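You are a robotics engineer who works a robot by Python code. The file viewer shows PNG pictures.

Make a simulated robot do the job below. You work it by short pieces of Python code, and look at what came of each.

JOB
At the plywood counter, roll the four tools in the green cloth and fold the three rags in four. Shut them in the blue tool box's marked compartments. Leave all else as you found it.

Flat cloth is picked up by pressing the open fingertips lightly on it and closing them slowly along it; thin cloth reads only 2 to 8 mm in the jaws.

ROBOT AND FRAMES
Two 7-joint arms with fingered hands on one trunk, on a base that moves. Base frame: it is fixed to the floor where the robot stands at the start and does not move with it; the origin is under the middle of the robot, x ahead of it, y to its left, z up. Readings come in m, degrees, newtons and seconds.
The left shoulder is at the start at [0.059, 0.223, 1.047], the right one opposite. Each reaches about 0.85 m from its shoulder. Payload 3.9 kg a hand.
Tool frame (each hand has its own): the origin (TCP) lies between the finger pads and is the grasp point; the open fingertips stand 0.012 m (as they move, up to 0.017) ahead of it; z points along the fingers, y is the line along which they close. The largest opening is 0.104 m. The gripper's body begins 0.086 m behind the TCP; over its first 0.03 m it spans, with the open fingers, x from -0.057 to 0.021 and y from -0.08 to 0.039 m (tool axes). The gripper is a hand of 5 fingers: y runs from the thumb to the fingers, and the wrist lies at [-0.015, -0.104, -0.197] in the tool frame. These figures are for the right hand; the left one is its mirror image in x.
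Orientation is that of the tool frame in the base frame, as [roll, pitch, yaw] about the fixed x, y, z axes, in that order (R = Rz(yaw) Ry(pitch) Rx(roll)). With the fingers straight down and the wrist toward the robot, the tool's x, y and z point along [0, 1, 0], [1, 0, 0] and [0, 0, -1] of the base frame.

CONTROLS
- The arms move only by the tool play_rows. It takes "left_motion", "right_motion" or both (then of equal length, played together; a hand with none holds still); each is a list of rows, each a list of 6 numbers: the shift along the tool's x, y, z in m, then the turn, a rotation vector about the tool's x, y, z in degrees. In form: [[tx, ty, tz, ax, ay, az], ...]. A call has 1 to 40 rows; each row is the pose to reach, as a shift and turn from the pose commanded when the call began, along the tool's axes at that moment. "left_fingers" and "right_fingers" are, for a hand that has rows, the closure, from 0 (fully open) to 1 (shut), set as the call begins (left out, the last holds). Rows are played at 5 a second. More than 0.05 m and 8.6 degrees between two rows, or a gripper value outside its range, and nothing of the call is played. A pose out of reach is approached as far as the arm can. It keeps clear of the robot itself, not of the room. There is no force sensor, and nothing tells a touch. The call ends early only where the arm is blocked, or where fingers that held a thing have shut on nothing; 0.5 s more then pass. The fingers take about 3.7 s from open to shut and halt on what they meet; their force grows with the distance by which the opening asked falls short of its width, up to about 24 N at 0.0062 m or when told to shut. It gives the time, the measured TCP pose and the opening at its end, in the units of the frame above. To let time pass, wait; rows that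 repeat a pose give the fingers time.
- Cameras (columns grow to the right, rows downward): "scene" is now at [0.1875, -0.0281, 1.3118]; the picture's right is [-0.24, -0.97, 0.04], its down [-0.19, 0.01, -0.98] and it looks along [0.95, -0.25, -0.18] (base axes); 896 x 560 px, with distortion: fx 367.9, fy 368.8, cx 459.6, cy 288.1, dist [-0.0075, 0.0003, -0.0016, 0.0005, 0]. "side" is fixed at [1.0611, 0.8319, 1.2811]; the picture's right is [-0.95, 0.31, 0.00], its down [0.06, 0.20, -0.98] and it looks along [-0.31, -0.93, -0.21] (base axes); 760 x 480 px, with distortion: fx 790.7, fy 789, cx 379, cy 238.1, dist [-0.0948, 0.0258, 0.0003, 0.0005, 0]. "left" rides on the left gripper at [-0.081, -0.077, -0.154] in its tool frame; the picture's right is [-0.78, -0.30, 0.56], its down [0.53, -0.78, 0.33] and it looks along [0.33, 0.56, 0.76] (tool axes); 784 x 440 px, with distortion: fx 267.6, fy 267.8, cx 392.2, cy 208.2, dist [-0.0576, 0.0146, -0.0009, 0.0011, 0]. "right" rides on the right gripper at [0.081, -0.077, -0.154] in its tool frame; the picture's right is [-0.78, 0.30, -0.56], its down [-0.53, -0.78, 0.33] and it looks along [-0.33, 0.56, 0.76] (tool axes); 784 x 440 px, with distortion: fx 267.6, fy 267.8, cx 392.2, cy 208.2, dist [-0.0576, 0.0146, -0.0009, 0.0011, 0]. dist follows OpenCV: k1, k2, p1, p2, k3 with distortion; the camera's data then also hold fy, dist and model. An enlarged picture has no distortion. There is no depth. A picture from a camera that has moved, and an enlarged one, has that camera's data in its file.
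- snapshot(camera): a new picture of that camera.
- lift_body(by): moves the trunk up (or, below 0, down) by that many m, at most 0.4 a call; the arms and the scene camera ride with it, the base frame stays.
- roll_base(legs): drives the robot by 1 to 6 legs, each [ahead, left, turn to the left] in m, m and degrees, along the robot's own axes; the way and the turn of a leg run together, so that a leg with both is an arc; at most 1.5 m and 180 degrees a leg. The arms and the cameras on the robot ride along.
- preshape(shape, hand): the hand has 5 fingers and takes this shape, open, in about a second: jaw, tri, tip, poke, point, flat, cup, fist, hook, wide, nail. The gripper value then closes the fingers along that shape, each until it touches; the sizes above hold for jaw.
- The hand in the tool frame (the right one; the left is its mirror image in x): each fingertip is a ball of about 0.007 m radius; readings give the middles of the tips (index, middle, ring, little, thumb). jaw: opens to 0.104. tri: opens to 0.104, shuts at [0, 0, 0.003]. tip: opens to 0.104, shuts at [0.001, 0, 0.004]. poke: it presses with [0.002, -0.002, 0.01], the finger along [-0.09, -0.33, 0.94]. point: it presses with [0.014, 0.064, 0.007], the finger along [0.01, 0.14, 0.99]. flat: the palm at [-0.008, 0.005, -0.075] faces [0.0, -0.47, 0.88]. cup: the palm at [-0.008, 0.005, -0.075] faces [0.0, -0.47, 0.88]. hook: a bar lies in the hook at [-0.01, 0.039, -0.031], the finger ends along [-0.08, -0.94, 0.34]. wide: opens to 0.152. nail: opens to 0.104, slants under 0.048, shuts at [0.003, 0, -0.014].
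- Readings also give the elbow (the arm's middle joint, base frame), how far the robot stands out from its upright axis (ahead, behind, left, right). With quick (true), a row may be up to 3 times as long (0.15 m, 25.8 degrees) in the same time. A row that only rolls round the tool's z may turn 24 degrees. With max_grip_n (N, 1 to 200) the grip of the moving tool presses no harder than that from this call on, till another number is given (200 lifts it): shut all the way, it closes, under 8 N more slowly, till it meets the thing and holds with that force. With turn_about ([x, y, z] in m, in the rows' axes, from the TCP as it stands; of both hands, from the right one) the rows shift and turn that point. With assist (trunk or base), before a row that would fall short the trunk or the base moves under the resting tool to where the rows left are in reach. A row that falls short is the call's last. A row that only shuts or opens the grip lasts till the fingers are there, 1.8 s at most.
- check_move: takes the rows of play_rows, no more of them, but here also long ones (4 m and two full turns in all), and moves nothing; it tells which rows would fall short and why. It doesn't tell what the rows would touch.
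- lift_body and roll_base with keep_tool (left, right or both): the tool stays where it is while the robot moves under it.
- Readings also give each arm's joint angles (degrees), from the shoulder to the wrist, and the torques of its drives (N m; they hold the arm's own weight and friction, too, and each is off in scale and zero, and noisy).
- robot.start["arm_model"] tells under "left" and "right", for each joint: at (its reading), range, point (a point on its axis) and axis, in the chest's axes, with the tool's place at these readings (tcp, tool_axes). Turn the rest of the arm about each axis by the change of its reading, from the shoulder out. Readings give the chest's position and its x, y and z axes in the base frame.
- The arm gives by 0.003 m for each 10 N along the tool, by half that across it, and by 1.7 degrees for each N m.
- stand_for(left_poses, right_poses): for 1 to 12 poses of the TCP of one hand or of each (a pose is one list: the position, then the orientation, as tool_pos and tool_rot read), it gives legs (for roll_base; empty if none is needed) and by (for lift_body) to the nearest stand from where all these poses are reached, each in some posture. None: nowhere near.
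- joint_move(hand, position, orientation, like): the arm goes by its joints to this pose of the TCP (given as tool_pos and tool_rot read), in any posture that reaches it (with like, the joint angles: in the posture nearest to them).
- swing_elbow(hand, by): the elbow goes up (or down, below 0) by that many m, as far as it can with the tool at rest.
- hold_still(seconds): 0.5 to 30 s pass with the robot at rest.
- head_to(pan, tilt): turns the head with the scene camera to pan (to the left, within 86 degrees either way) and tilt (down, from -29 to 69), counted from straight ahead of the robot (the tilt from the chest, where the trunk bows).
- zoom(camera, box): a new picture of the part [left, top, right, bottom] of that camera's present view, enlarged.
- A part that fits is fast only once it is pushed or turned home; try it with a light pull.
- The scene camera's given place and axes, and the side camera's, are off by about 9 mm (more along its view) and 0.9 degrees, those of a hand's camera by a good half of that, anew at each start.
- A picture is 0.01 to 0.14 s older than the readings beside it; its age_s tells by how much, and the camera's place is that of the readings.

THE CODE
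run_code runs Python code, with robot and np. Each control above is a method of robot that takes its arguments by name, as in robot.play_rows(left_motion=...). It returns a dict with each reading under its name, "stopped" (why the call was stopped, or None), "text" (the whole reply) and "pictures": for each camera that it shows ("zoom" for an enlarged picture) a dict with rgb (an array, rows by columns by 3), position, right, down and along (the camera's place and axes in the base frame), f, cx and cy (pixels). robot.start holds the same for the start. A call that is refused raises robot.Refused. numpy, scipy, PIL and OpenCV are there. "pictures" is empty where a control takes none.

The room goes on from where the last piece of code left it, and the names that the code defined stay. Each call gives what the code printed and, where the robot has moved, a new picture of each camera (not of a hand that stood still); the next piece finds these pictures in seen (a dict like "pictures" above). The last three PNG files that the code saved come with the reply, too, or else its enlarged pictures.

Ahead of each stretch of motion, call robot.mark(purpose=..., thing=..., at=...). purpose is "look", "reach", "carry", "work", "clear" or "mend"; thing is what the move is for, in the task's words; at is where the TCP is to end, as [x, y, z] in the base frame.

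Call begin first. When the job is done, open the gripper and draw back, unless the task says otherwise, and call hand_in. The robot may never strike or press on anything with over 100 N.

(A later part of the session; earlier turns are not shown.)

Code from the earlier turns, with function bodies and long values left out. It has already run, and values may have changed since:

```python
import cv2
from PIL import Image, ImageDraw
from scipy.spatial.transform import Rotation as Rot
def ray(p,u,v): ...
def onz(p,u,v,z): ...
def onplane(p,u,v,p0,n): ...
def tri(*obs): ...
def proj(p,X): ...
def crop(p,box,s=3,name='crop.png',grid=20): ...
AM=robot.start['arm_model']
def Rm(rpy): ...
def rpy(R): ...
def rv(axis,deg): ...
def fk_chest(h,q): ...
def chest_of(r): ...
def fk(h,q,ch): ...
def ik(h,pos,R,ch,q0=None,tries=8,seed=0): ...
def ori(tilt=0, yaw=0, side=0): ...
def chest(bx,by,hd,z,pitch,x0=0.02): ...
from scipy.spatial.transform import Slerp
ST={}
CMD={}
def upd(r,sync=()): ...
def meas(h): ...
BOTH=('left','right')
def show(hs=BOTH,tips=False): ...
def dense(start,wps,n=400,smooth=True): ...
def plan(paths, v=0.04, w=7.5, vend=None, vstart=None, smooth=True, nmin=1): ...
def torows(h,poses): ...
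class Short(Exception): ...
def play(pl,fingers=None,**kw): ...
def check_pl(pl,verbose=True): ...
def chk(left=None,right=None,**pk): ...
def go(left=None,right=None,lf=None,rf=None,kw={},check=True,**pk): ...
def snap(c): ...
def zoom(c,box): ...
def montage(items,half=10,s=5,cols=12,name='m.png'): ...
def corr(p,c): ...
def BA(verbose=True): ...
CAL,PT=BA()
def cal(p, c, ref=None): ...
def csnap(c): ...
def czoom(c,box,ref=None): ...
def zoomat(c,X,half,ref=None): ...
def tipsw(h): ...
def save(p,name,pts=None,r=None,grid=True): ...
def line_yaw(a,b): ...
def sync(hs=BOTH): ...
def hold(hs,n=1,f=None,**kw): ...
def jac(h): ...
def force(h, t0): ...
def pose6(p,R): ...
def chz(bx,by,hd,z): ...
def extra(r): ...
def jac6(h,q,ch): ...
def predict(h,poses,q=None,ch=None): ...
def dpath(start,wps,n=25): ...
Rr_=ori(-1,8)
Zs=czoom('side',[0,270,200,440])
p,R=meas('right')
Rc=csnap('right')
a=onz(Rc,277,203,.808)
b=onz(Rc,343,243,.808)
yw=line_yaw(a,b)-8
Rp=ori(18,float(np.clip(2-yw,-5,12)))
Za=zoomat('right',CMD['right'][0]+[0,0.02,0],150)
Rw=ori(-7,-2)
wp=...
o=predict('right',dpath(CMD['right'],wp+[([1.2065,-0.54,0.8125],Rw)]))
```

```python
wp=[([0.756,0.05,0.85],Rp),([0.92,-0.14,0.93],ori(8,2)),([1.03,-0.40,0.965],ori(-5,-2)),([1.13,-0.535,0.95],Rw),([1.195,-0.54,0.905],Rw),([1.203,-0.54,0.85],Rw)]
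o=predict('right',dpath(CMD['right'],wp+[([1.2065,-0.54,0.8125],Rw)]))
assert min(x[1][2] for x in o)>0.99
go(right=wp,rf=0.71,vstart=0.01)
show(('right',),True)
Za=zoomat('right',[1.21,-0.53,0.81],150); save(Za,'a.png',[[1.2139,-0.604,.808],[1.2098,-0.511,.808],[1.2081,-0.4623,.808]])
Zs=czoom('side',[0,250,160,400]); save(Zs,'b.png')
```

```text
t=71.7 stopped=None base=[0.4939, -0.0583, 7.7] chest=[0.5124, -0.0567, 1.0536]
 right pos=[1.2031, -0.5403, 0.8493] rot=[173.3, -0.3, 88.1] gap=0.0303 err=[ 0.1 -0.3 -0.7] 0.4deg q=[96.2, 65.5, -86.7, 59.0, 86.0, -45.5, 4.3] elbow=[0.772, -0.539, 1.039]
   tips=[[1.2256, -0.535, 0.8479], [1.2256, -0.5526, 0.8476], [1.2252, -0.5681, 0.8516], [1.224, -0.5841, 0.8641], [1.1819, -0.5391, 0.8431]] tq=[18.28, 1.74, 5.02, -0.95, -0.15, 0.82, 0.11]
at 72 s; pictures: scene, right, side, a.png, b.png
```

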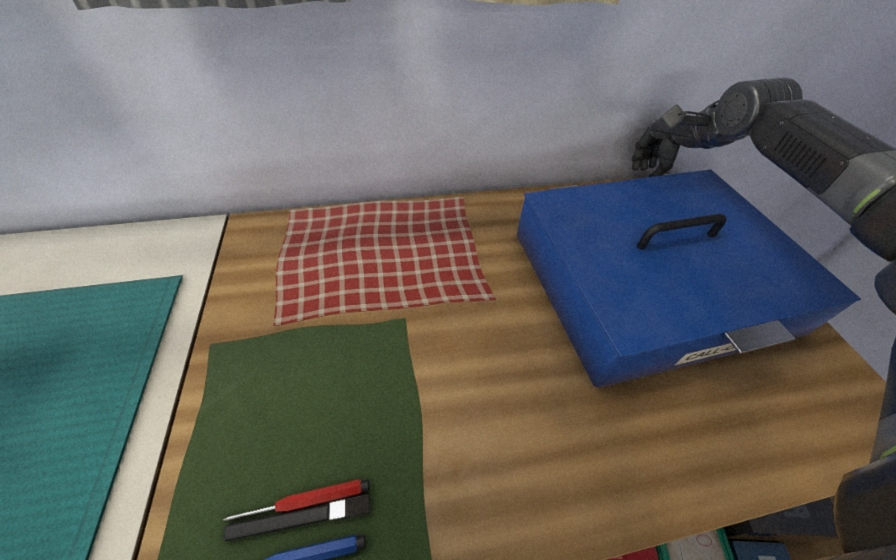

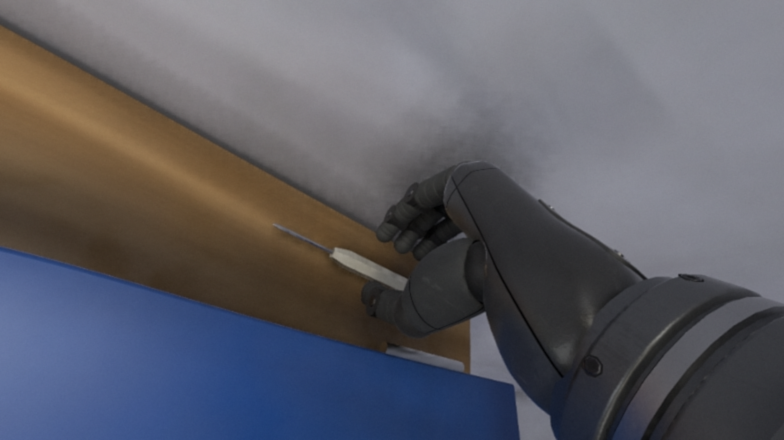

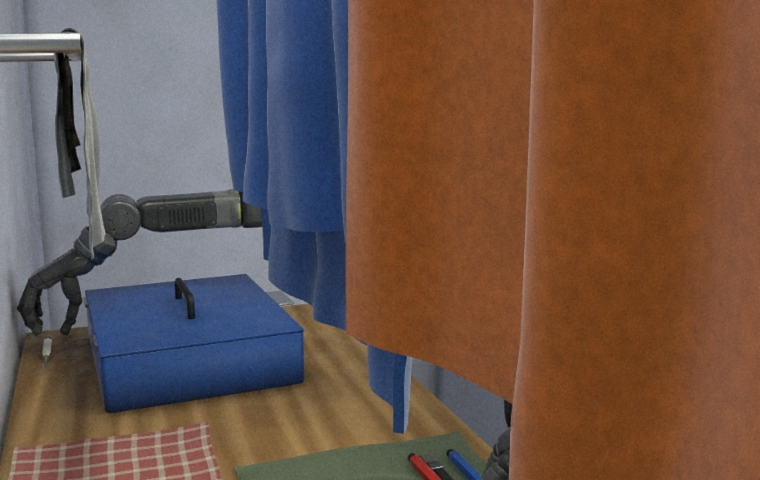

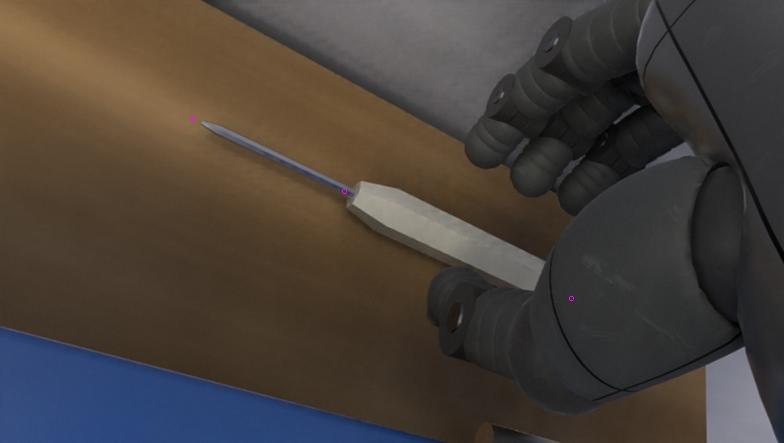

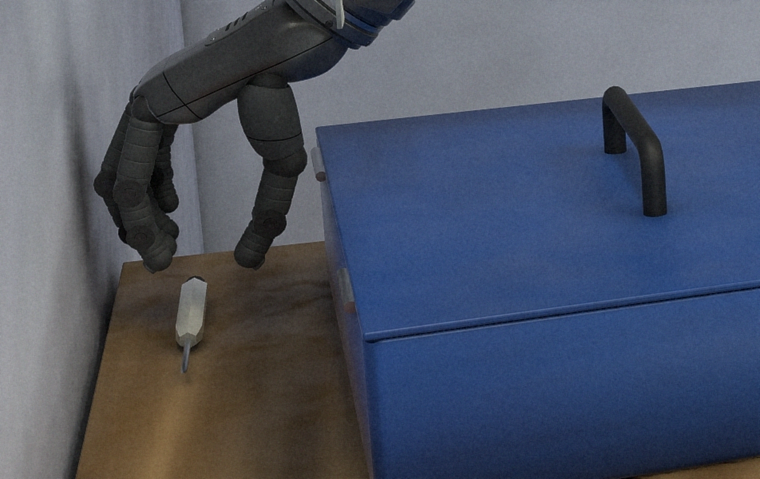

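```python
go(right=[([1.2075,-0.543,0.835],Rw),([1.2075,-0.543,0.8128],Rw)],v=0.01,vend=0.004)
show(('right',),True)
hold('right',1,1.0,max_grip_n=10); show(('right',),True)
assert ST['right_finger_gap']>0.003
robot.mark(purpose='carry',thing='white screwdriver',at=[0.772,0.053,0.819])
Rp=ori(18,4)
wp=[([1.205,-0.543,0.85],Rw),([1.195,-0.543,0.91],Rw),([1.13,-0.535,0.955],Rw),([1.03,-0.40,0.968],ori(-3,-2)),([0.92,-0.14,0.935],ori(8,2)),([0.778,0.05,0.85],Rp)]
go(right=wp,vstart=0.008)
show(('right',),True)
Za=zoomat('right',CMD['right'][0]+[0,0.02,0],150); save(Za,'a.png')
```

```text
t=73.2 stopped=None base=[0.4939, -0.0583, 7.7] chest=[0.512, -0.0564, 1.0532]
 right pos=[1.2069, -0.5429, 0.8143] rot=[173.2, -0.3, 88.1] gap=0.0303 err=[-0.6  0.1  1.5] 0.4deg q=[93.7, 64.1, -89.9, 56.1, 89.3, -40.3, 2.5] elbow=[0.779, -0.534, 1.03]
   tips=[[1.2294, -0.5376, 0.813], [1.2294, -0.5552, 0.8126], [1.229, -0.5707, 0.8166], [1.2277, -0.5867, 0.8291], [1.1857, -0.5417, 0.808]] tq=[17.04, 1.07, 4.09, -1.29, 0.0, 0.46, 0.04]
t=74.8 stopped=None base=[0.4939, -0.0583, 7.7] chest=[0.512, -0.0563, 1.0531]
 right pos=[1.2071, -0.5424, 0.8144] rot=[173.2, -0.2, 88.2] gap=0.0081 err=[-0.4  0.6  1.6] 0.3deg q=[93.7, 64.1, -89.9, 56.2, 89.3, -40.2, 2.5] elbow=[0.779, -0.534, 1.03]
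   tips=[[1.218, -0.5367, 0.8116], [1.2176, -0.5541, 0.8127], [1.2161, -0.5709, 0.8141], [1.2112, -0.5856, 0.8274], [1.1935, -0.5416, 0.81]] tq=[16.57, 2.27, 4.26, -1.16, -0.02, 0.5, 0.08]
t=80.9 stopped=None base=[0.4939, -0.0583, 7.7] chest=[0.5121, -0.054, 1.0532]
 right pos=[0.7775, 0.0497, 0.8508] rot=[-162.0, -0.2, 93.9] gap=0.0085 err=[-0.5 -0.3  0.8] 0.2deg q=[108.0, 3.1, -90.7, 122.0, 80.5, -95.4, 122.3] elbow=[0.903, -0.226, 1.093]
   tips=[[0.7856, 0.0563, 0.8437], [0.7874, 0.039, 0.8447], [0.7867, 0.0233, 0.8494], [0.7909, 0.0075, 0.8603], [0.7647, 0.0473, 0.8515]] tq=[17.88, 1.67, 5.09, -1.51, -0.47, -0.03, 0.11]
at 81 s; pictures: scene, right, side, a.png
```

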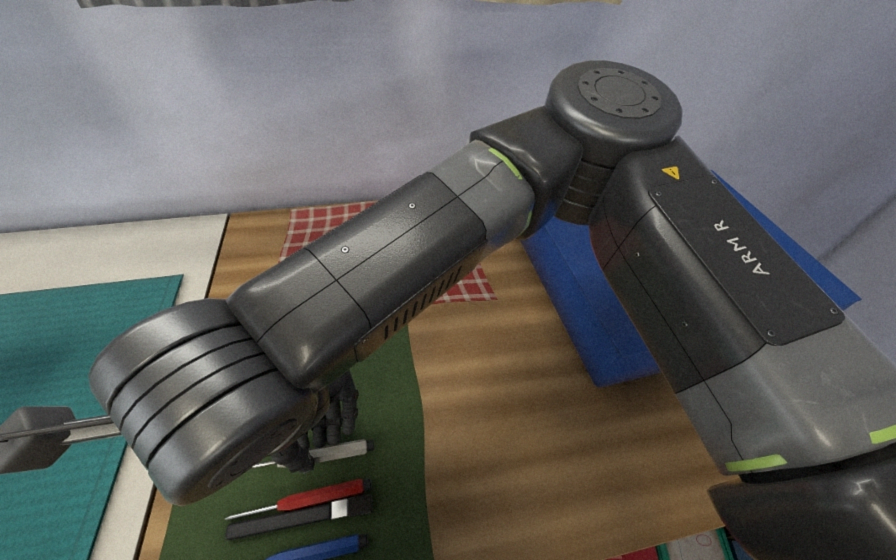

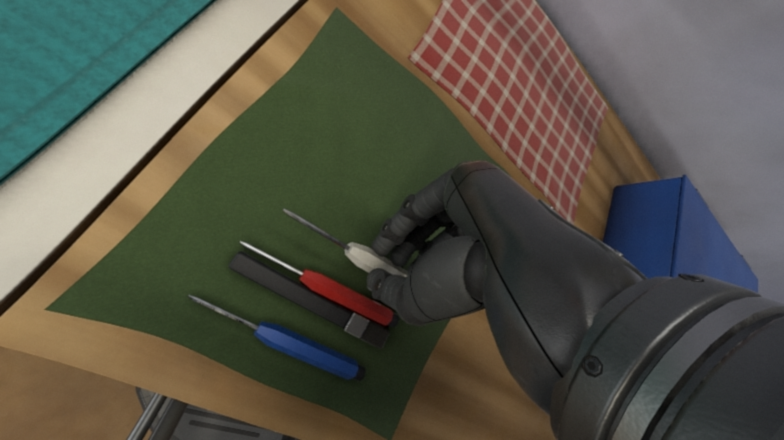

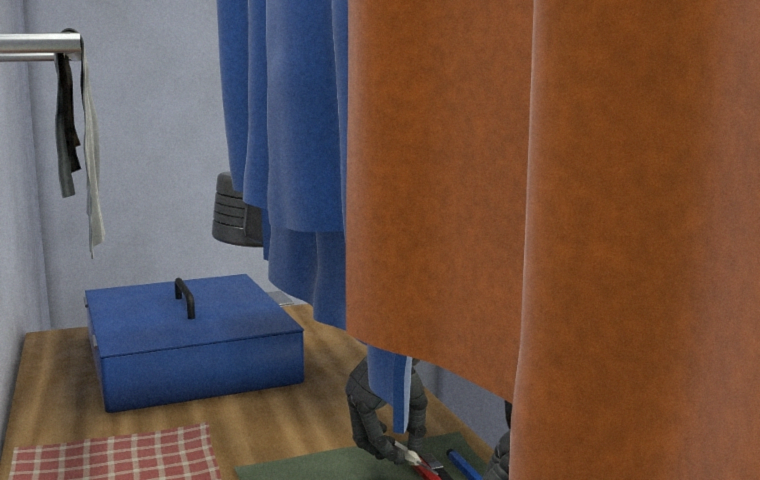

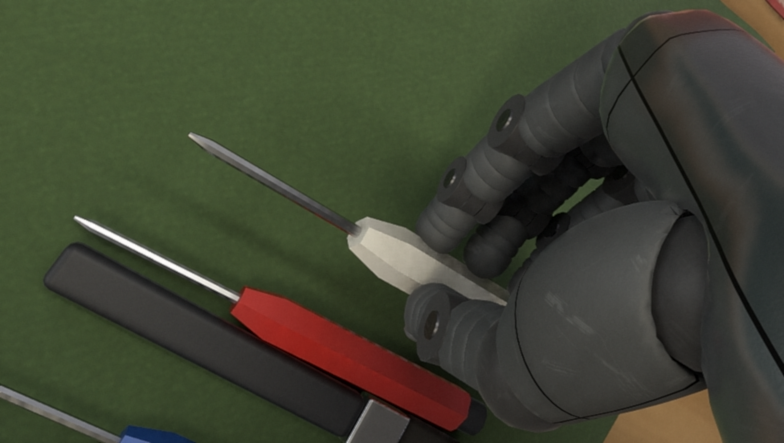

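```python
print('red',onz(Za,75,218,.81),onz(Za,475,415,.81))
p,R=meas('right'); a=onz(Za,190,135,p[2]-.005); b=onz(Za,355,230,p[2]-.005); print(a,b,line_yaw(a,b))
Rp=ori(20,3)
go(right=[([0.769,0.057,0.832],Rp),([0.768,0.057,0.822],Rp)],v=0.012,vend=0.005)
robot.mark(purpose='clear',thing='white screwdriver',at=[0.80,-0.08,0.88])
hold('right',1,0.75); show(('right',),True)
go(right=[([0.772,0.056,0.85],Rp),([0.81,-0.07,0.885],ori(12,15))],rf=0.60,vstart=0.01)
show(('right',))
```

```text
red [0.7348 0.1343 0.81  ] [ 0.7459 -0.0038  0.81  ]
[0.7662 0.1248 0.8458] [0.7698 0.0771 0.8458] 4.25784868330347
t=82.9 stopped=None base=[0.4939, -0.0583, 7.7] chest=[0.5121, -0.054, 1.0532]
 right pos=[0.7676, 0.057, 0.8228] rot=[-160.0, -0.2, 93.0] gap=0.0255 err=[-0.4  0.   0.8] 0.2deg q=[104.7, 1.2, -93.7, 120.8, 78.1, -93.8, 124.3] elbow=[0.903, -0.215, 1.073]
   tips=[[0.7842, 0.0636, 0.8121], [0.7849, 0.0468, 0.8124], [0.7877, 0.0302, 0.816], [0.7948, 0.0158, 0.826], [0.7465, 0.0558, 0.8274]] tq=[17.81, 1.18, 4.85, -1.36, -0.36, -0.03, 0.07]
t=84.8 stopped=None base=[0.4939, -0.0583, 7.7] chest=[0.5117, -0.055, 1.0541]
 right pos=[0.8099, -0.07, 0.8855] rot=[-167.9, 0.0, 104.9] gap=0.0407 err=[-0.1 -0.   0.5] 0.1deg q=[111.1, 29.3, -86.5, 141.0, 79.0, -94.2, 104.2] elbow=[0.887, -0.375, 1.107]
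at 85 s; pictures: scene, right, side
```

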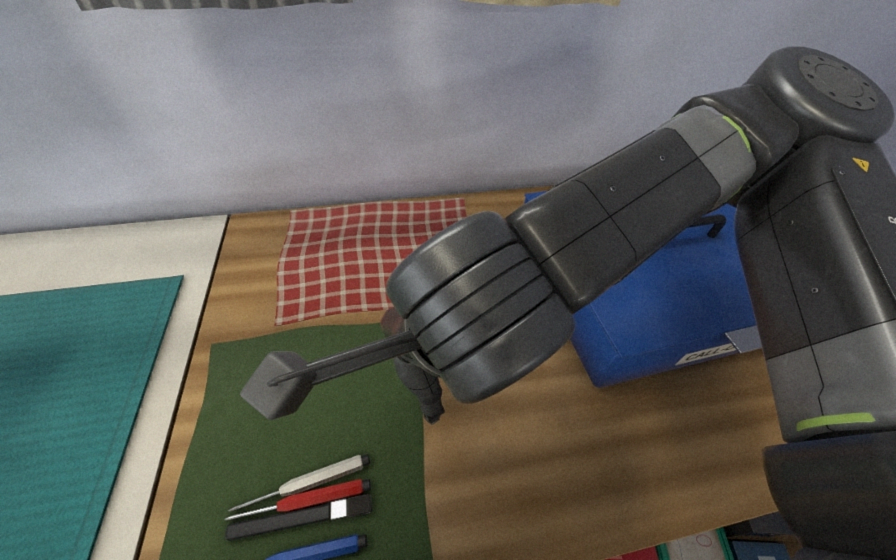

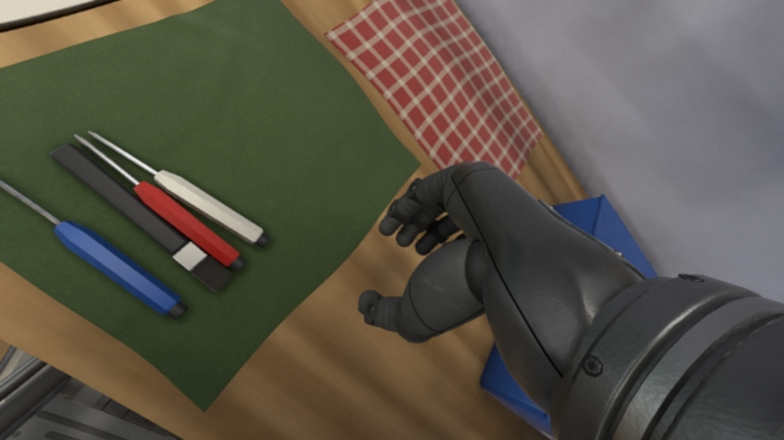

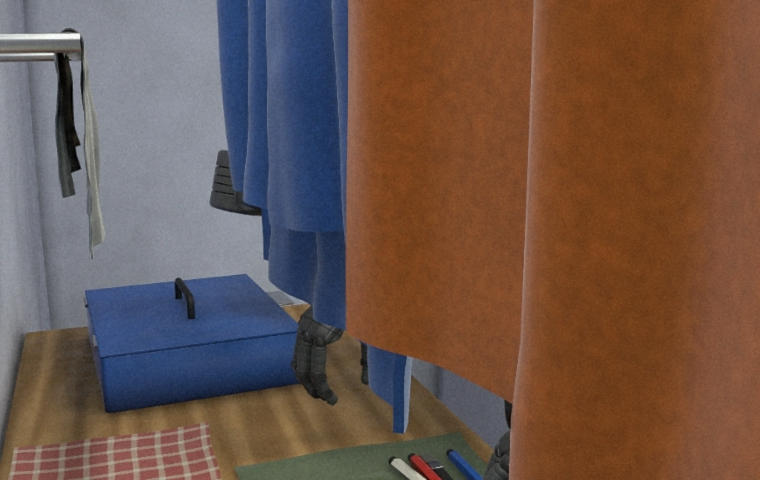

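```python
def legs_to(x,y,hd):
    bx,by,h0=ST['robot x, y, heading']; d=np.array([x-bx,y-by,0]); t=hd-h0
    l=rv([0,0,1],-(h0+t/2))@d; k=1 if abs(t)<1e-3 else np.radians(t/2)/np.sin(np.radians(t/2))
    return [[float(l[0]*k),float(l[1]*k),float(t)]]
robot.mark(purpose='reach',thing='green cloth',at=[0.69,-0.04,1.06])
r=upd(robot.lift_body(by=0.18),BOTH); extra(r)
r=upd(robot.roll_base(legs=legs_to(0.365,0.02,1)),BOTH); extra(r)
r=upd(robot.head_to(pan=0,tilt=56),BOTH); extra(r); show()
```

```text
t=91.0 stopped=None base=[0.366, 0.0157, 0.9] chest=[0.3358, 0.0212, 1.2366]
 left pos=[0.7188, 0.4329, 1.1203] rot=[-179.8, 0.3, 75.7] gap=0.1036 err=[0. 0. 0.] 0.0deg q=[54.7, 101.1, -42.6, 120.4, -83.4, 60.6, -171.1] elbow=[0.337, 0.567, 1.278]
 right pos=[0.6775, -0.0301, 1.0652] rot=[-168.0, -0.1, 97.9] gap=0.0407 err=[0. 0. 0.] 0.0deg q=[85.5, 30.1, -75.3, 133.7, 69.8, -103.2, 90.9] elbow=[0.673, -0.347, 1.217]
at 91 s; pictures: scene, right, left, side
```

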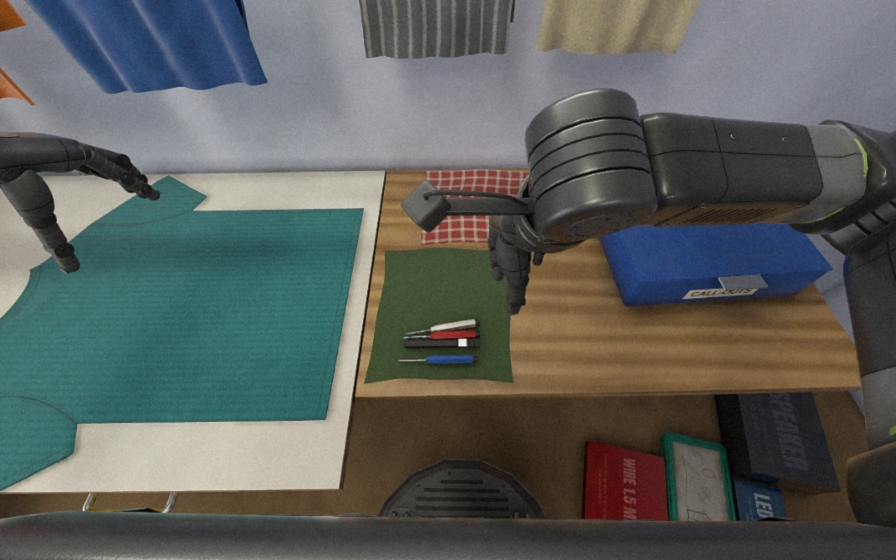

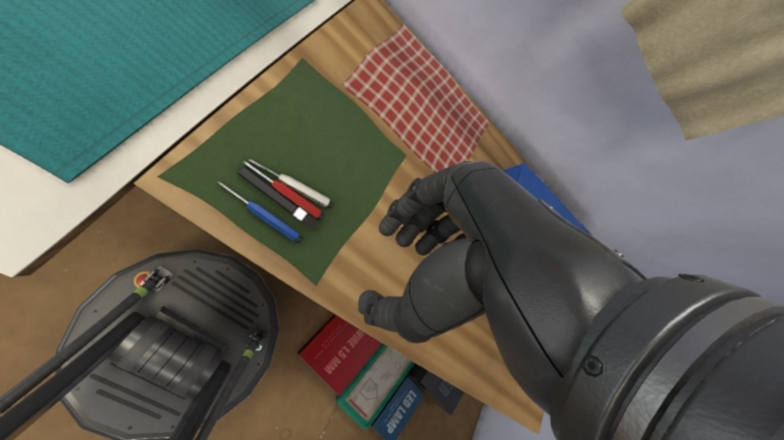

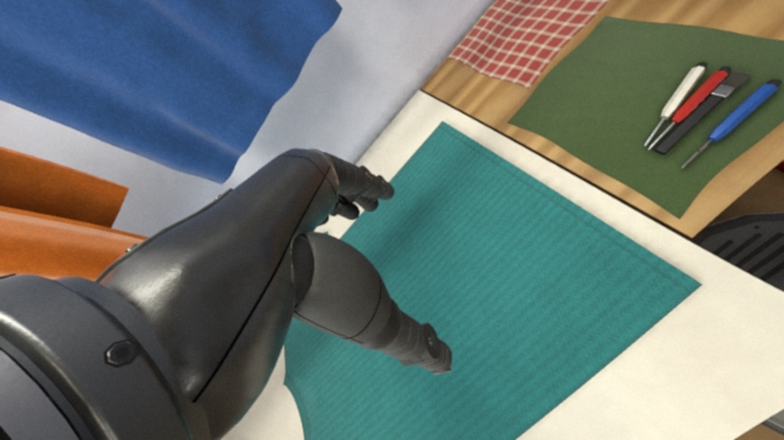

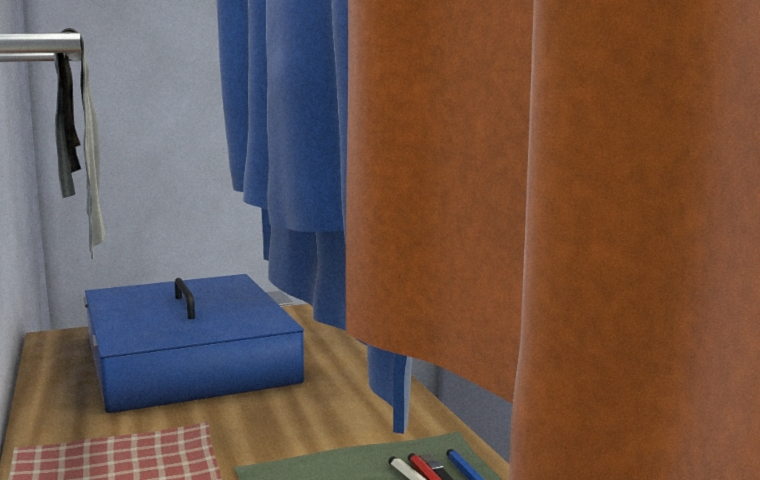

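```python
def ortho(p,x0,x1,y0,y1,z,res=0.0005,name=None,marks=()):
    # top view at height z: up is +x, left is +y
    xs=np.arange(x1,x0,-res); ys=np.arange(y1,y0,-res); X,Y=np.meshgrid(xs,ys,indexing='ij')
    P=np.stack([X.ravel(),Y.ravel(),np.full(X.size,z)],1)-np.array(p['position'])
    c=np.stack([P@p['right'],P@p['down'],P@p['along']],1); x=c[:,0]/c[:,2]; y=c[:,1]/c[:,2]
    if p.get('dist') is not None:
        k1,k2,p1,p2,k3=p['dist']; r2=x*x+y*y; g=1+k1*r2+k2*r2*r2
        x,y=x*g+2*p1*x*y+p2*(r2+2*x*x),y*g+p1*(r2+2*y*y)+2*p2*x*y
    u=(p['f']*x+p['cx']).reshape(X.shape).astype('f4'); v=(p.get('fy',p['f'])*y+p['cy']).reshape(X.shape).astype('f4')
    u[(c[:,2]<=0).reshape(X.shape)]=-9
    a=cv2.remap(p['rgb'],u,v,cv2.INTER_CUBIC); im=Image.fromarray(a); d=ImageDraw.Draw(im)
    for gx in np.arange(np.ceil(x0/.05)*.05,x1,.05):
        d.text((2,(x1-gx)/res-5),'%.2f'%gx,fill=(255,255,0))
        for gy in np.arange(np.ceil(y0/.05)*.05,y1,.05):
            uu,vv=(y1-gy)/res,(x1-gx)/res; d.line([uu-3,vv,uu+3,vv],fill=(255,255,0)); d.line([uu,vv-3,uu,vv+3],fill=(255,255,0))
    for gy in np.arange(np.ceil(y0/.05)*.05,y1,.05): d.text(((y1-gy)/res-12,2),'%.2f'%gy,fill=(255,255,0))
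    for m in marks: uu,vv=(y1-m[1])/res,(x1-m[0])/res; d.ellipse([uu-3,vv-3,uu+3,vv+3],outline=(255,0,255))
    if name: im.save(name)
    return im
Zb=zoomat('scene',[0.77,0.06,0.80],140); ortho(Zb,0.60,1.0,-0.15,0.25,0.803,name='a.png')
RR_=ori(-1.5,14); RL_=ori(-1.5,-10)
pr=[([0.685,-0.04,0.84],RR_),([0.685,-0.04,0.811],RR_),([0.73,-0.04,0.86],ori(5,14)),([0.785,-0.038,0.885],ori(15,14)),([0.825,-0.037,0.82],ori(25,14))]
pl=[([0.69,0.2,0.90],RL_),([0.68,0.168,0.84],RL_),([0.68,0.168,0.811],RL_),([0.725,0.168,0.86],ori(5,-10)),([0.78,0.17,0.885],ori(15,-10)),([0.82,0.171,0.82],ori(25,-10))]
for h,w in(('right',pr),('left',pl)):
    for x in predict(h,dpath(CMD[h],w))[::4]: print(h,np.round(x[0]),x[1],x[2],round(x[3],4))
chk(left=pl,right=pr)
```

```text
right [  85.   31.  -75.  134.   70. -103.   91.] [ 0.6707 -0.3458  1.2174] [ 0.619  -0.0537  1.2798] 0.0
right [ 77.  34. -86. 137.  50. -96.  90.] [ 0.6546 -0.3629  1.1721] [ 0.6074 -0.0646  1.1981] 0.0
right [ 68.  36. -97. 135.  29. -88.  90.] [ 0.6338 -0.3742  1.1299] [ 0.595  -0.0739  1.115 ] 0.0
right [  59.   37. -105.  128.   10.  -80.   92.] [ 0.6123 -0.3765  1.0916] [ 0.5823 -0.0811  1.0307] 0.0
right [  65.   36. -101.  123.   23.  -75.   86.] [ 0.6271 -0.3734  1.1142] [ 0.6304 -0.0769  1.0513] 0.0
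right [ 74.  32. -95. 106.  52. -72.  68.] [ 0.6573 -0.3511  1.1568] [ 0.7403 -0.0646  1.1026] 0.0
right [ 71.  23. -96.  82.  63. -67.  52.] [ 0.6699 -0.3039  1.1309] [ 0.8177 -0.0543  1.0429] 0.0
left [  55.  101.  -42.  121.  -84.   61. -171.] [0.3384 0.571  1.2747] [0.6222 0.474  1.3177] 0.0
left [  50.   92.  -45.  135. -107.   60. -144.] [0.3791 0.5748 1.2441] [0.6129 0.3823 1.2555] 0.0
left [  43.   76.  -53.  143. -134.   69. -125.] [0.4401 0.5619 1.1743] [0.6004 0.3049 1.1827] 0.0
left [  34.   60.  -63.  140. -159.   77. -116.] [0.4759 0.5217 1.0897] [0.5862 0.2397 1.1027] 0.0
left [  97.   20. -147.  129. -164.   66.  -48.] [0.6825 0.3517 1.2569] [0.5941 0.1637 1.0363] 0.0467
left [ 111.   26. -147.  119. -137.   41.  -73.] [0.6562 0.3867 1.3228] [0.6927 0.1953 1.0906] 0.0
left [ 100.   18. -145.   87.  -89.   32. -121.] [0.6848 0.3399 1.2723] [0.8114 0.1877 1.0428] 0.0
check 18 rows: left hand would fall short: row 10, 11, 12 (row 10: joint 5 at its end (1 is at the shoulder); short by 0.031 m and 0.0 degrees; another posture of the arm reaches the last pose; with assist the robot looks for a place from which the rows are in reach)
at 91 s; pictures: scene, side, a.png
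```

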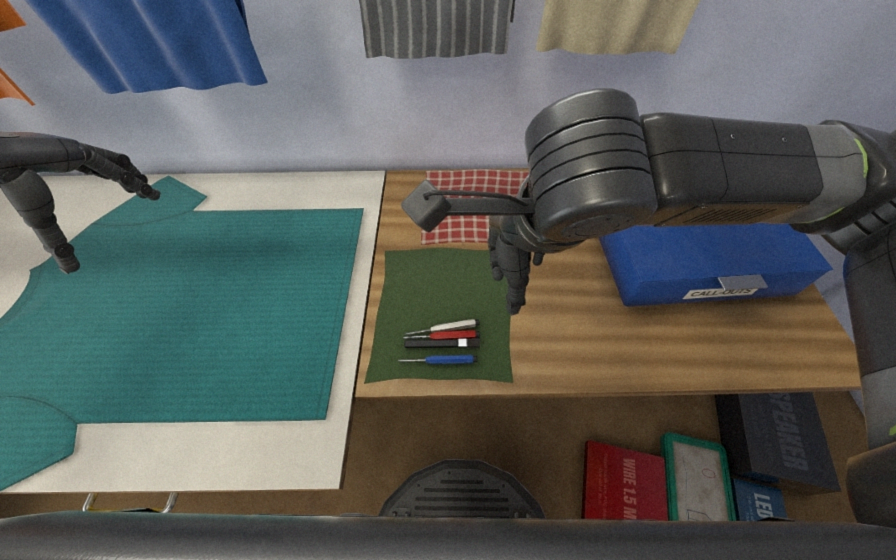

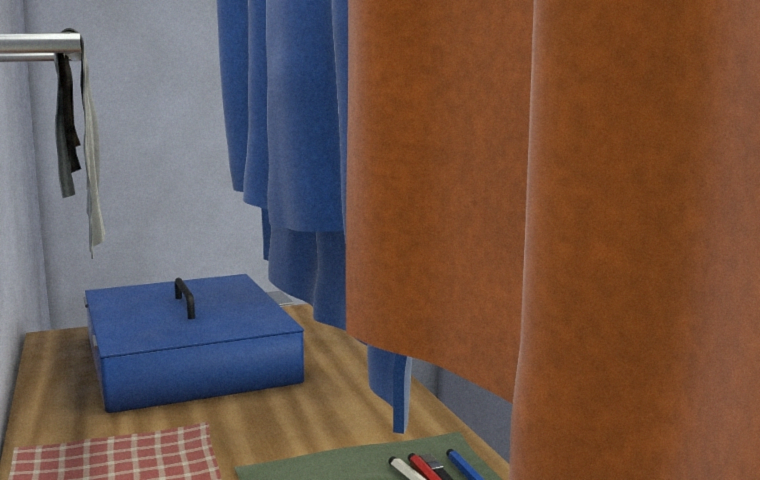

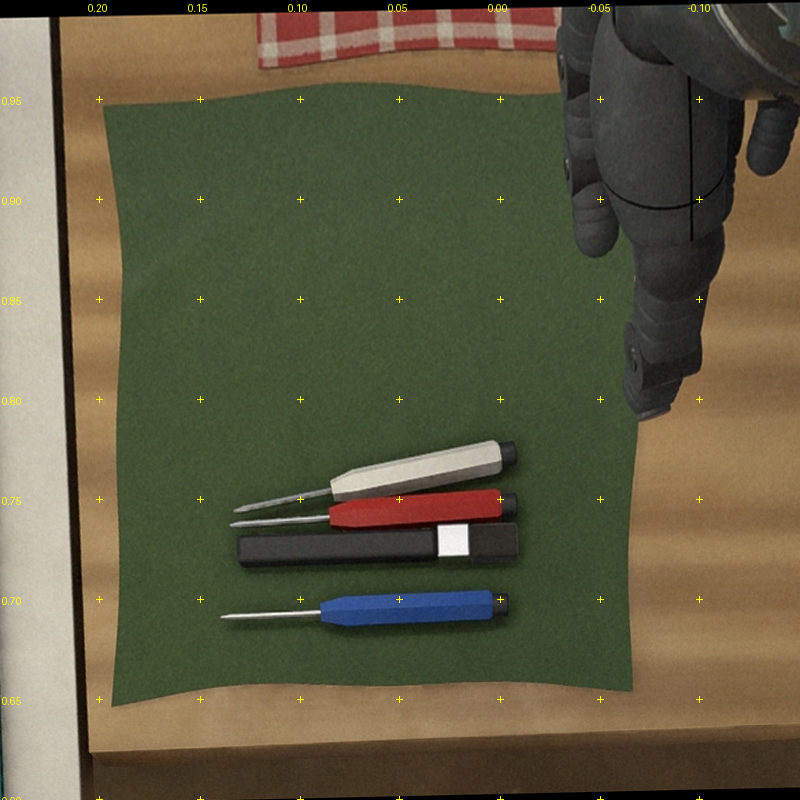

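```python
def swing_sim(h,q,dz,ch=None):
    ch=ch or chest_of(ST); q=np.array(q,float); p,R,pts=fk(h,q,ch); z0=pts[3][2]; lo,hi=np.array(AM[h]['range']).T
    for i in range(200):
        n=np.linalg.svd(jac6(h,q,ch))[2][-1]; z=fk(h,q,ch)[2][3][2]
        if (fk(h,q+n*.5,ch)[2][3][2]-z)*dz<0: n=-n
        if abs(z-z0)>=abs(dz) or np.any(q+n*2>hi+1) or np.any(q+n*2<lo-1): break
        q=predict(h,[(p,R)],q+n*2,ch)[0][0]
    return q
q=swing_sim('left',ST['left_joint angles'],0.1); print(np.round(q))
for x in predict('left',dpath(CMD['left'],pl),q)[::4]: print(np.round(x[0]),x[1],x[2],round(x[3],4))
ch=chest_of(ST)
for tgt in ([0.69,0.22,0.95],[0.68,0.18,0.88]):
    e,q1=ik('left',np.array(tgt),RL_,ch,q0=[65,40,-95,133,25,-85,85],tries=1); print(e,np.round(q1),fk('left',q1,ch)[2][3])
    q0=np.array(ST['left_joint angles'])
    for s in np.linspace(0,1,7):
        p,R,pts=fk('left',q0+(q1-q0)*s,ch); print('  ',p,p+R@[-0.081,-0.077,-0.154],pts[5])
```

```text
[  41.  105.  -33.  120.  -80.   55. -172.]
[  41.  105.  -32.  121.  -81.   56. -171.] [0.334  0.5662 1.3011] [0.6222 0.474  1.3177] 0.0
[  34.   93.  -31.  135. -107.   59. -144.] [0.3787 0.5746 1.2501] [0.6129 0.3823 1.2555] 0.0
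[  30.   73.  -38.  143. -134.   73. -128.] [0.4354 0.5567 1.1483] [0.6004 0.3049 1.1827] 0.0
[  23.   56.  -50.  140. -159.   79. -123.] [0.4563 0.5099 1.0588] [0.5862 0.2397 1.1027] 0.0
[  97.   20. -147.  129. -164.   66.  -48.] [0.6825 0.3517 1.2569] [0.5941 0.1637 1.0363] 0.0467
[ 111.   26. -147.  119. -137.   41.  -73.] [0.6562 0.3867 1.3228] [0.6927 0.1953 1.0906] 0.0
[ 100.   18. -145.   87.  -89.   32. -121.] [0.6848 0.3399 1.2723] [0.8114 0.1877 1.0428] 0.0
0.013221965624032495 [ 62.  67. -84. 144.  31. -73.  72.] [0.4969 0.5425 1.1675]
   [0.7184 0.4351 1.121 ] [0.6241 0.3764 1.2755] [0.6212 0.4763 1.3181]
   [0.7441 0.2853 1.1605] [0.6788 0.357  1.3242] [0.6348 0.4433 1.2749]
   [0.7759 0.2277 1.2307] [0.7318 0.4009 1.2958] [0.6404 0.4054 1.237 ]
   [0.8218 0.2414 1.235 ] [0.7365 0.4009 1.1758] [0.638  0.3652 1.205 ]
   [0.8385 0.2563 1.1496] [0.6723 0.3176 1.0801] [0.6278 0.3252 1.1791]
   [0.7901 0.2412 1.0341] [0.6067 0.2154 1.0779] [0.6106 0.2875 1.1592]
   [0.6907 0.22   0.9497] [0.5983 0.1548 1.1027] [0.5876 0.2543 1.1452]
9.941680240905345e-07 [ 60.  56. -99. 139.  14. -75.  85.] [0.54   0.5091 1.1323]
   [0.7184 0.4351 1.121 ] [0.6241 0.3764 1.2755] [0.6212 0.4763 1.3181]
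   [0.7501 0.2848 1.1393] [0.6905 0.356  1.3054] [0.6432 0.4416 1.2577]
   [0.7867 0.2187 1.1867] [0.7491 0.3923 1.2548] [0.6531 0.3972 1.2039]
   [0.8308 0.2165 1.1704] [0.7464 0.3789 1.1184] [0.6501 0.3477 1.1582]
   [0.8374 0.2154 1.0748] [0.6693 0.2852 1.0191] [0.6349 0.2979 1.1215]
   [0.7791 0.1944 0.9606] [0.5976 0.1777 1.0153] [0.6089 0.2521 1.0937]
   [0.68 0.18 0.88] [0.5862 0.1143 1.0319] [0.5748 0.2137 1.0744]
at 91 s; pictures: none, as the robot has not moved
```

```python
robot.mark(purpose='reach',thing='green cloth',at=[0.68,0.168,0.812])
r=upd(robot.joint_move(hand='left',position=[0.685,0.19,0.90],orientation=[float(x) for x in rpy(RL_)],like=[62,52,-97,139,18,-77,85]),BOTH); extra(r); show()
go(left=[([0.68,0.17,0.87],RL_),([0.68,0.168,0.83],RL_)],right=[([0.685,-0.04,0.92],RR_),([0.685,-0.04,0.83],RR_)],lf=0.70,rf=0.70,v=0.03,nmin=13)
show(tips=True)
Za=zoomat('right',CMD['right'][0]+[0,0.0,-0.02],150); save(Za,'a.png')
Za=zoomat('left',CMD['left'][0]+[0,0.0,-0.02],150); save(Za,'b.png',np.r_[tipsw('left'),[PT['gNL']]])
```

```text
t=97.1 stopped=None base=[0.366, 0.0157, 0.9] chest=[0.3364, 0.0202, 1.2367]
 left pos=[0.6858, 0.1896, 0.9004] rot=[178.5, 0.1, 79.9] gap=0.1036 err=[0. 0. 0.] 0.0deg q=[59.2, 59.7, -93.5, 140.5, 18.1, -73.9, 80.3] elbow=[0.525, 0.518, 1.141]
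 right pos=[0.6781, -0.0304, 1.0651] rot=[-168.0, -0.2, 97.9] gap=0.0407 err=[0. 0. 0.] 0.0deg q=[85.5, 30.0, -75.3, 133.6, 69.8, -103.2, 90.9] elbow=[0.673, -0.346, 1.217]
t=100.9 stopped=None base=[0.366, 0.0157, 0.9] chest=[0.3361, 0.0199, 1.2366]
 left pos=[0.6795, 0.1683, 0.8301] rot=[178.5, 0.1, 79.9] gap=0.0329 err=[-0.5  0.3  0.1] 0.1deg q=[51.1, 52.7, -98.2, 131.8, 5.8, -71.5, 85.4] elbow=[0.534, 0.493, 1.099]
   tips=[[0.6997, 0.1581, 0.827], [0.7038, 0.1751, 0.8277], [0.7075, 0.1899, 0.8308], [0.7116, 0.2054, 0.8428], [0.6569, 0.1718, 0.8263]] tq=[12.4, 3.46, 4.27, 4.94, -0.82, 0.07, 0.08]
 right pos=[0.6848, -0.0395, 0.8299] rot=[178.5, 0.2, 104.0] gap=0.0329 err=[-0.2  0.5 -0.1] 0.2deg q=[60.2, 35.3, -107.0, 126.9, 9.7, -79.7, 93.2] elbow=[0.618, -0.374, 1.092]
   tips=[[0.7057, -0.0279, 0.8264], [0.7089, -0.045, 0.8267], [0.7149, -0.0616, 0.8305], [0.7199, -0.0754, 0.8419], [0.6618, -0.0462, 0.8273]] tq=[15.75, 0.82, 4.01, 2.14, -0.76, 0.04, 0.07]
at 101 s; pictures: scene, right, left, side, a.png, b.png
```

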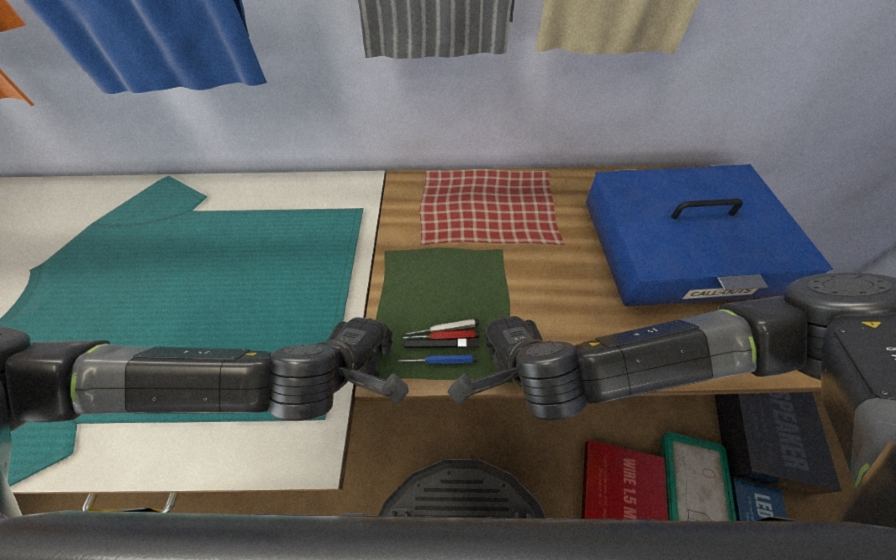

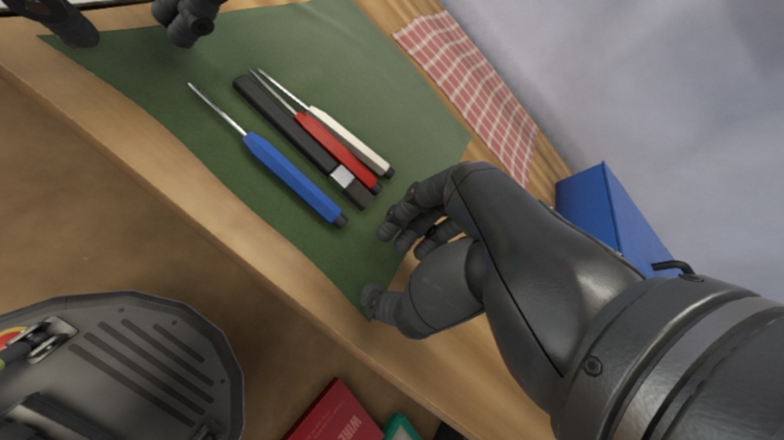

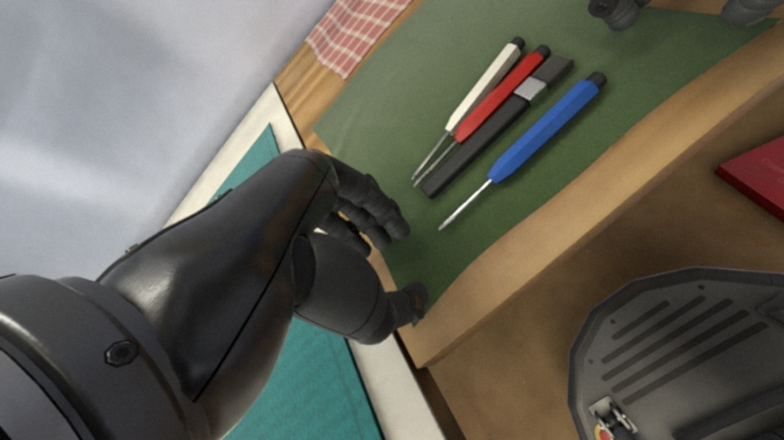

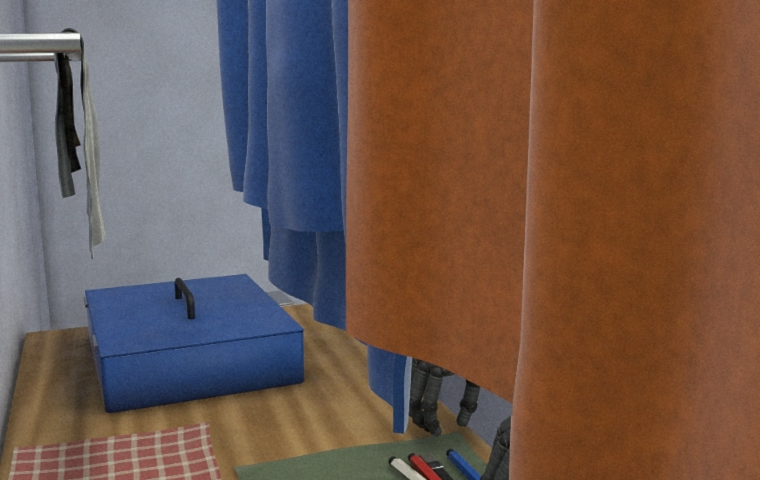

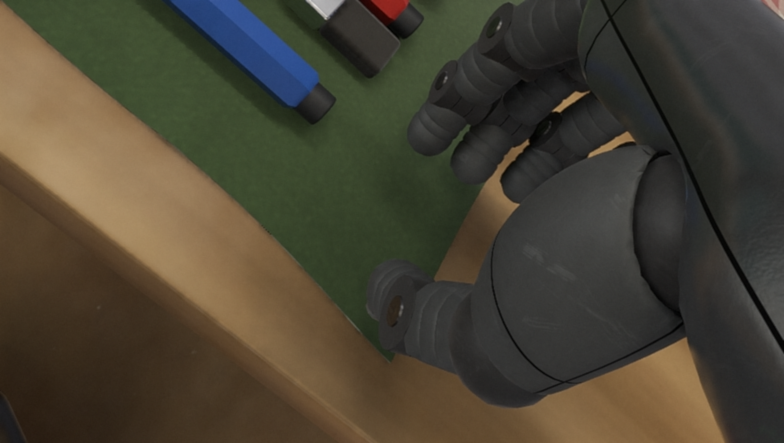

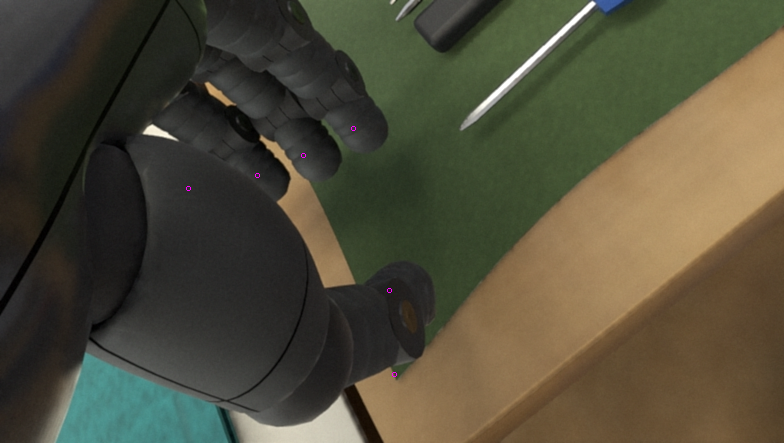

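```python
t0={h:ST[h+'_joint torques'] for h in BOTH}
go(left=[([0.682,0.168,0.811],RL_)],right=[([0.687,-0.04,0.811],RR_)],v=0.008,vend=0.003)
show(tips=True); print([force(h,t0[h]) for h in BOTH])
```

```text
t=102.0 stopped=None base=[0.366, 0.0157, 0.9] chest=[0.3353, 0.0197, 1.2367]
 left pos=[0.6808, 0.1676, 0.8127] rot=[178.5, 0.2, 79.8] gap=0.0337 err=[-1.2 -0.4  1.7] 0.3deg q=[49.3, 51.8, -98.5, 128.8, 3.8, -69.5, 85.9] elbow=[0.532, 0.49, 1.091]
   tips=[[0.701, 0.1574, 0.8096], [0.7052, 0.1744, 0.8103], [0.7089, 0.1892, 0.8133], [0.7129, 0.2046, 0.8253], [0.6583, 0.1714, 0.8099]] tq=[10.74, 3.69, 3.27, 3.39, -0.35, 0.02, -0.09]
 right pos=[0.6863, -0.0391, 0.8122] rot=[178.5, 0.2, 104.0] gap=0.0333 err=[-0.7  0.9  1.2] 0.2deg q=[58.3, 34.9, -107.5, 124.0, 7.7, -77.6, 93.4] elbow=[0.614, -0.372, 1.083]
   tips=[[0.7072, -0.0275, 0.8087], [0.7104, -0.0446, 0.809], [0.7164, -0.0612, 0.8128], [0.7214, -0.075, 0.8242], [0.6633, -0.0458, 0.8096]] tq=[14.53, 1.58, 3.57, 1.85, -0.51, 0.1, 0.01]
[array([-1.1022,  0.3814,  6.1651]), array([0.7427, 0.9685, 1.6581])]
at 102 s; pictures: scene, right, left, side
```

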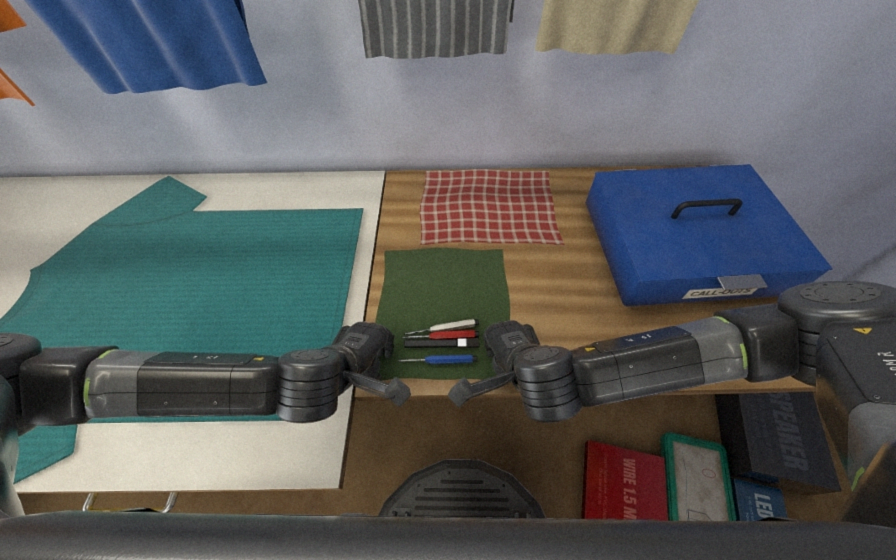

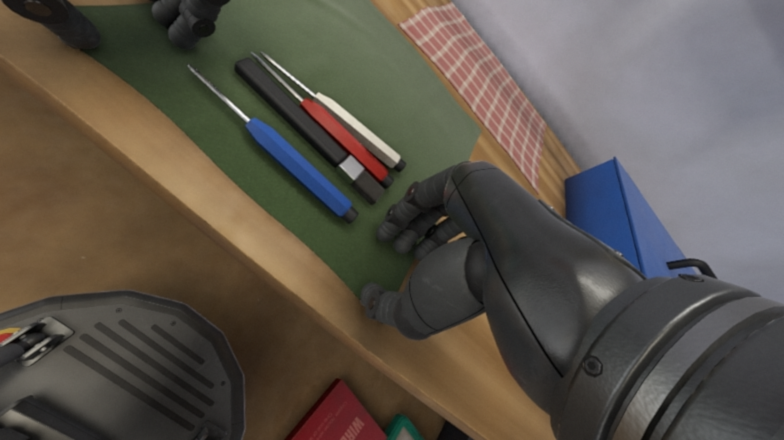

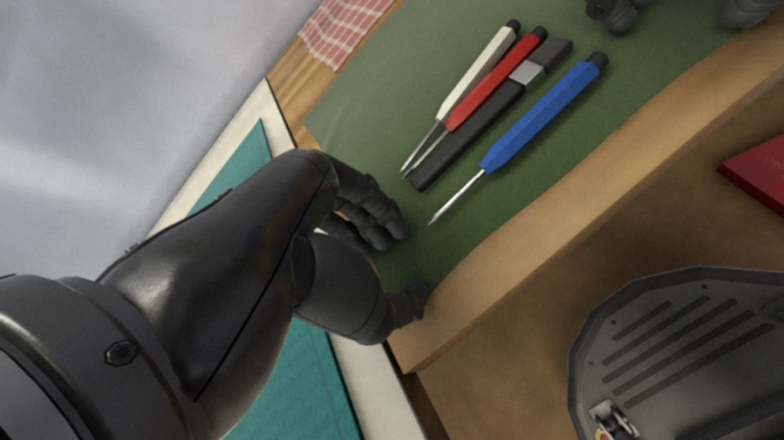

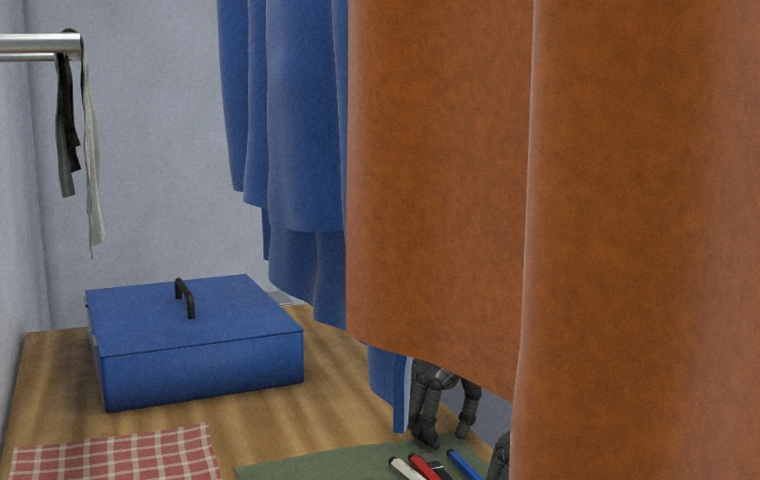

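```python
robot.mark(purpose='work',thing='green cloth',at=[0.692,-0.039,0.811])
def lin(h,p1,R1=None,n=5):
    p0,R0_=CMD[h]; R1=R0_ if R1 is None else R1; sl=Slerp([0,1],Rot.from_matrix(np.array([R0_,R1])))
    return [(p0+(np.array(p1)-p0)*s,sl(s).as_matrix()) for s in np.linspace(0,1,n+1)[1:]]
pl_={'left':lin('left',[0.687,0.167,0.811],n=6),'right':lin('right',[0.692,-0.039,0.8103],n=6)}
for h in pl_: pl_[h]+=[pl_[h][-1]]*2
play(pl_,{'left':1,'right':1},max_grip_n=20)
show(tips=True); print([force(h,t0[h]) for h in BOTH])
Za=zoomat('right',CMD['right'][0],90); save(Za,'a.png')
Za=zoomat('left',CMD['left'][0],90); save(Za,'b.png')
```

```text
t=105.8 stopped=None base=[0.366, 0.0157, 0.9] chest=[0.3351, 0.02, 1.2366]
 left pos=[0.6856, 0.1664, 0.8123] rot=[178.3, 0.2, 79.8] gap=0.0 err=[-1.4 -0.6  1.3] 0.3deg q=[49.5, 51.3, -98.1, 128.1, 4.3, -69.2, 85.6] elbow=[0.534, 0.488, 1.091]
   tips=[[0.6877, 0.1593, 0.8085], [0.6874, 0.1763, 0.8092], [0.6906, 0.1925, 0.811], [0.6946, 0.2081, 0.8239], [0.6836, 0.1674, 0.8102]] tq=[10.44, 3.13, 4.11, 2.68, -0.45, 0.1, -0.02]
 right pos=[0.6905, -0.0376, 0.8119] rot=[178.4, 0.2, 104.1] gap=0.0 err=[-1.5  1.4  1.6] 0.2deg q=[58.5, 34.6, -107.1, 123.3, 8.1, -77.0, 93.1] elbow=[0.615, -0.371, 1.083]
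   tips=[[0.6904, -0.0299, 0.8081], [0.696, -0.0483, 0.8083], [0.6967, -0.0643, 0.8122], [0.7008, -0.0785, 0.8242], [0.6899, -0.0396, 0.8097]] tq=[14.15, 2.14, 3.6, 1.06, -0.53, 0.03, 0.03]
[array([-3.6603,  2.0905,  8.9104]), array([-0.4515,  1.1502,  3.6695])]
at 106 s; pictures: scene, right, left, side, a.png, b.png
```

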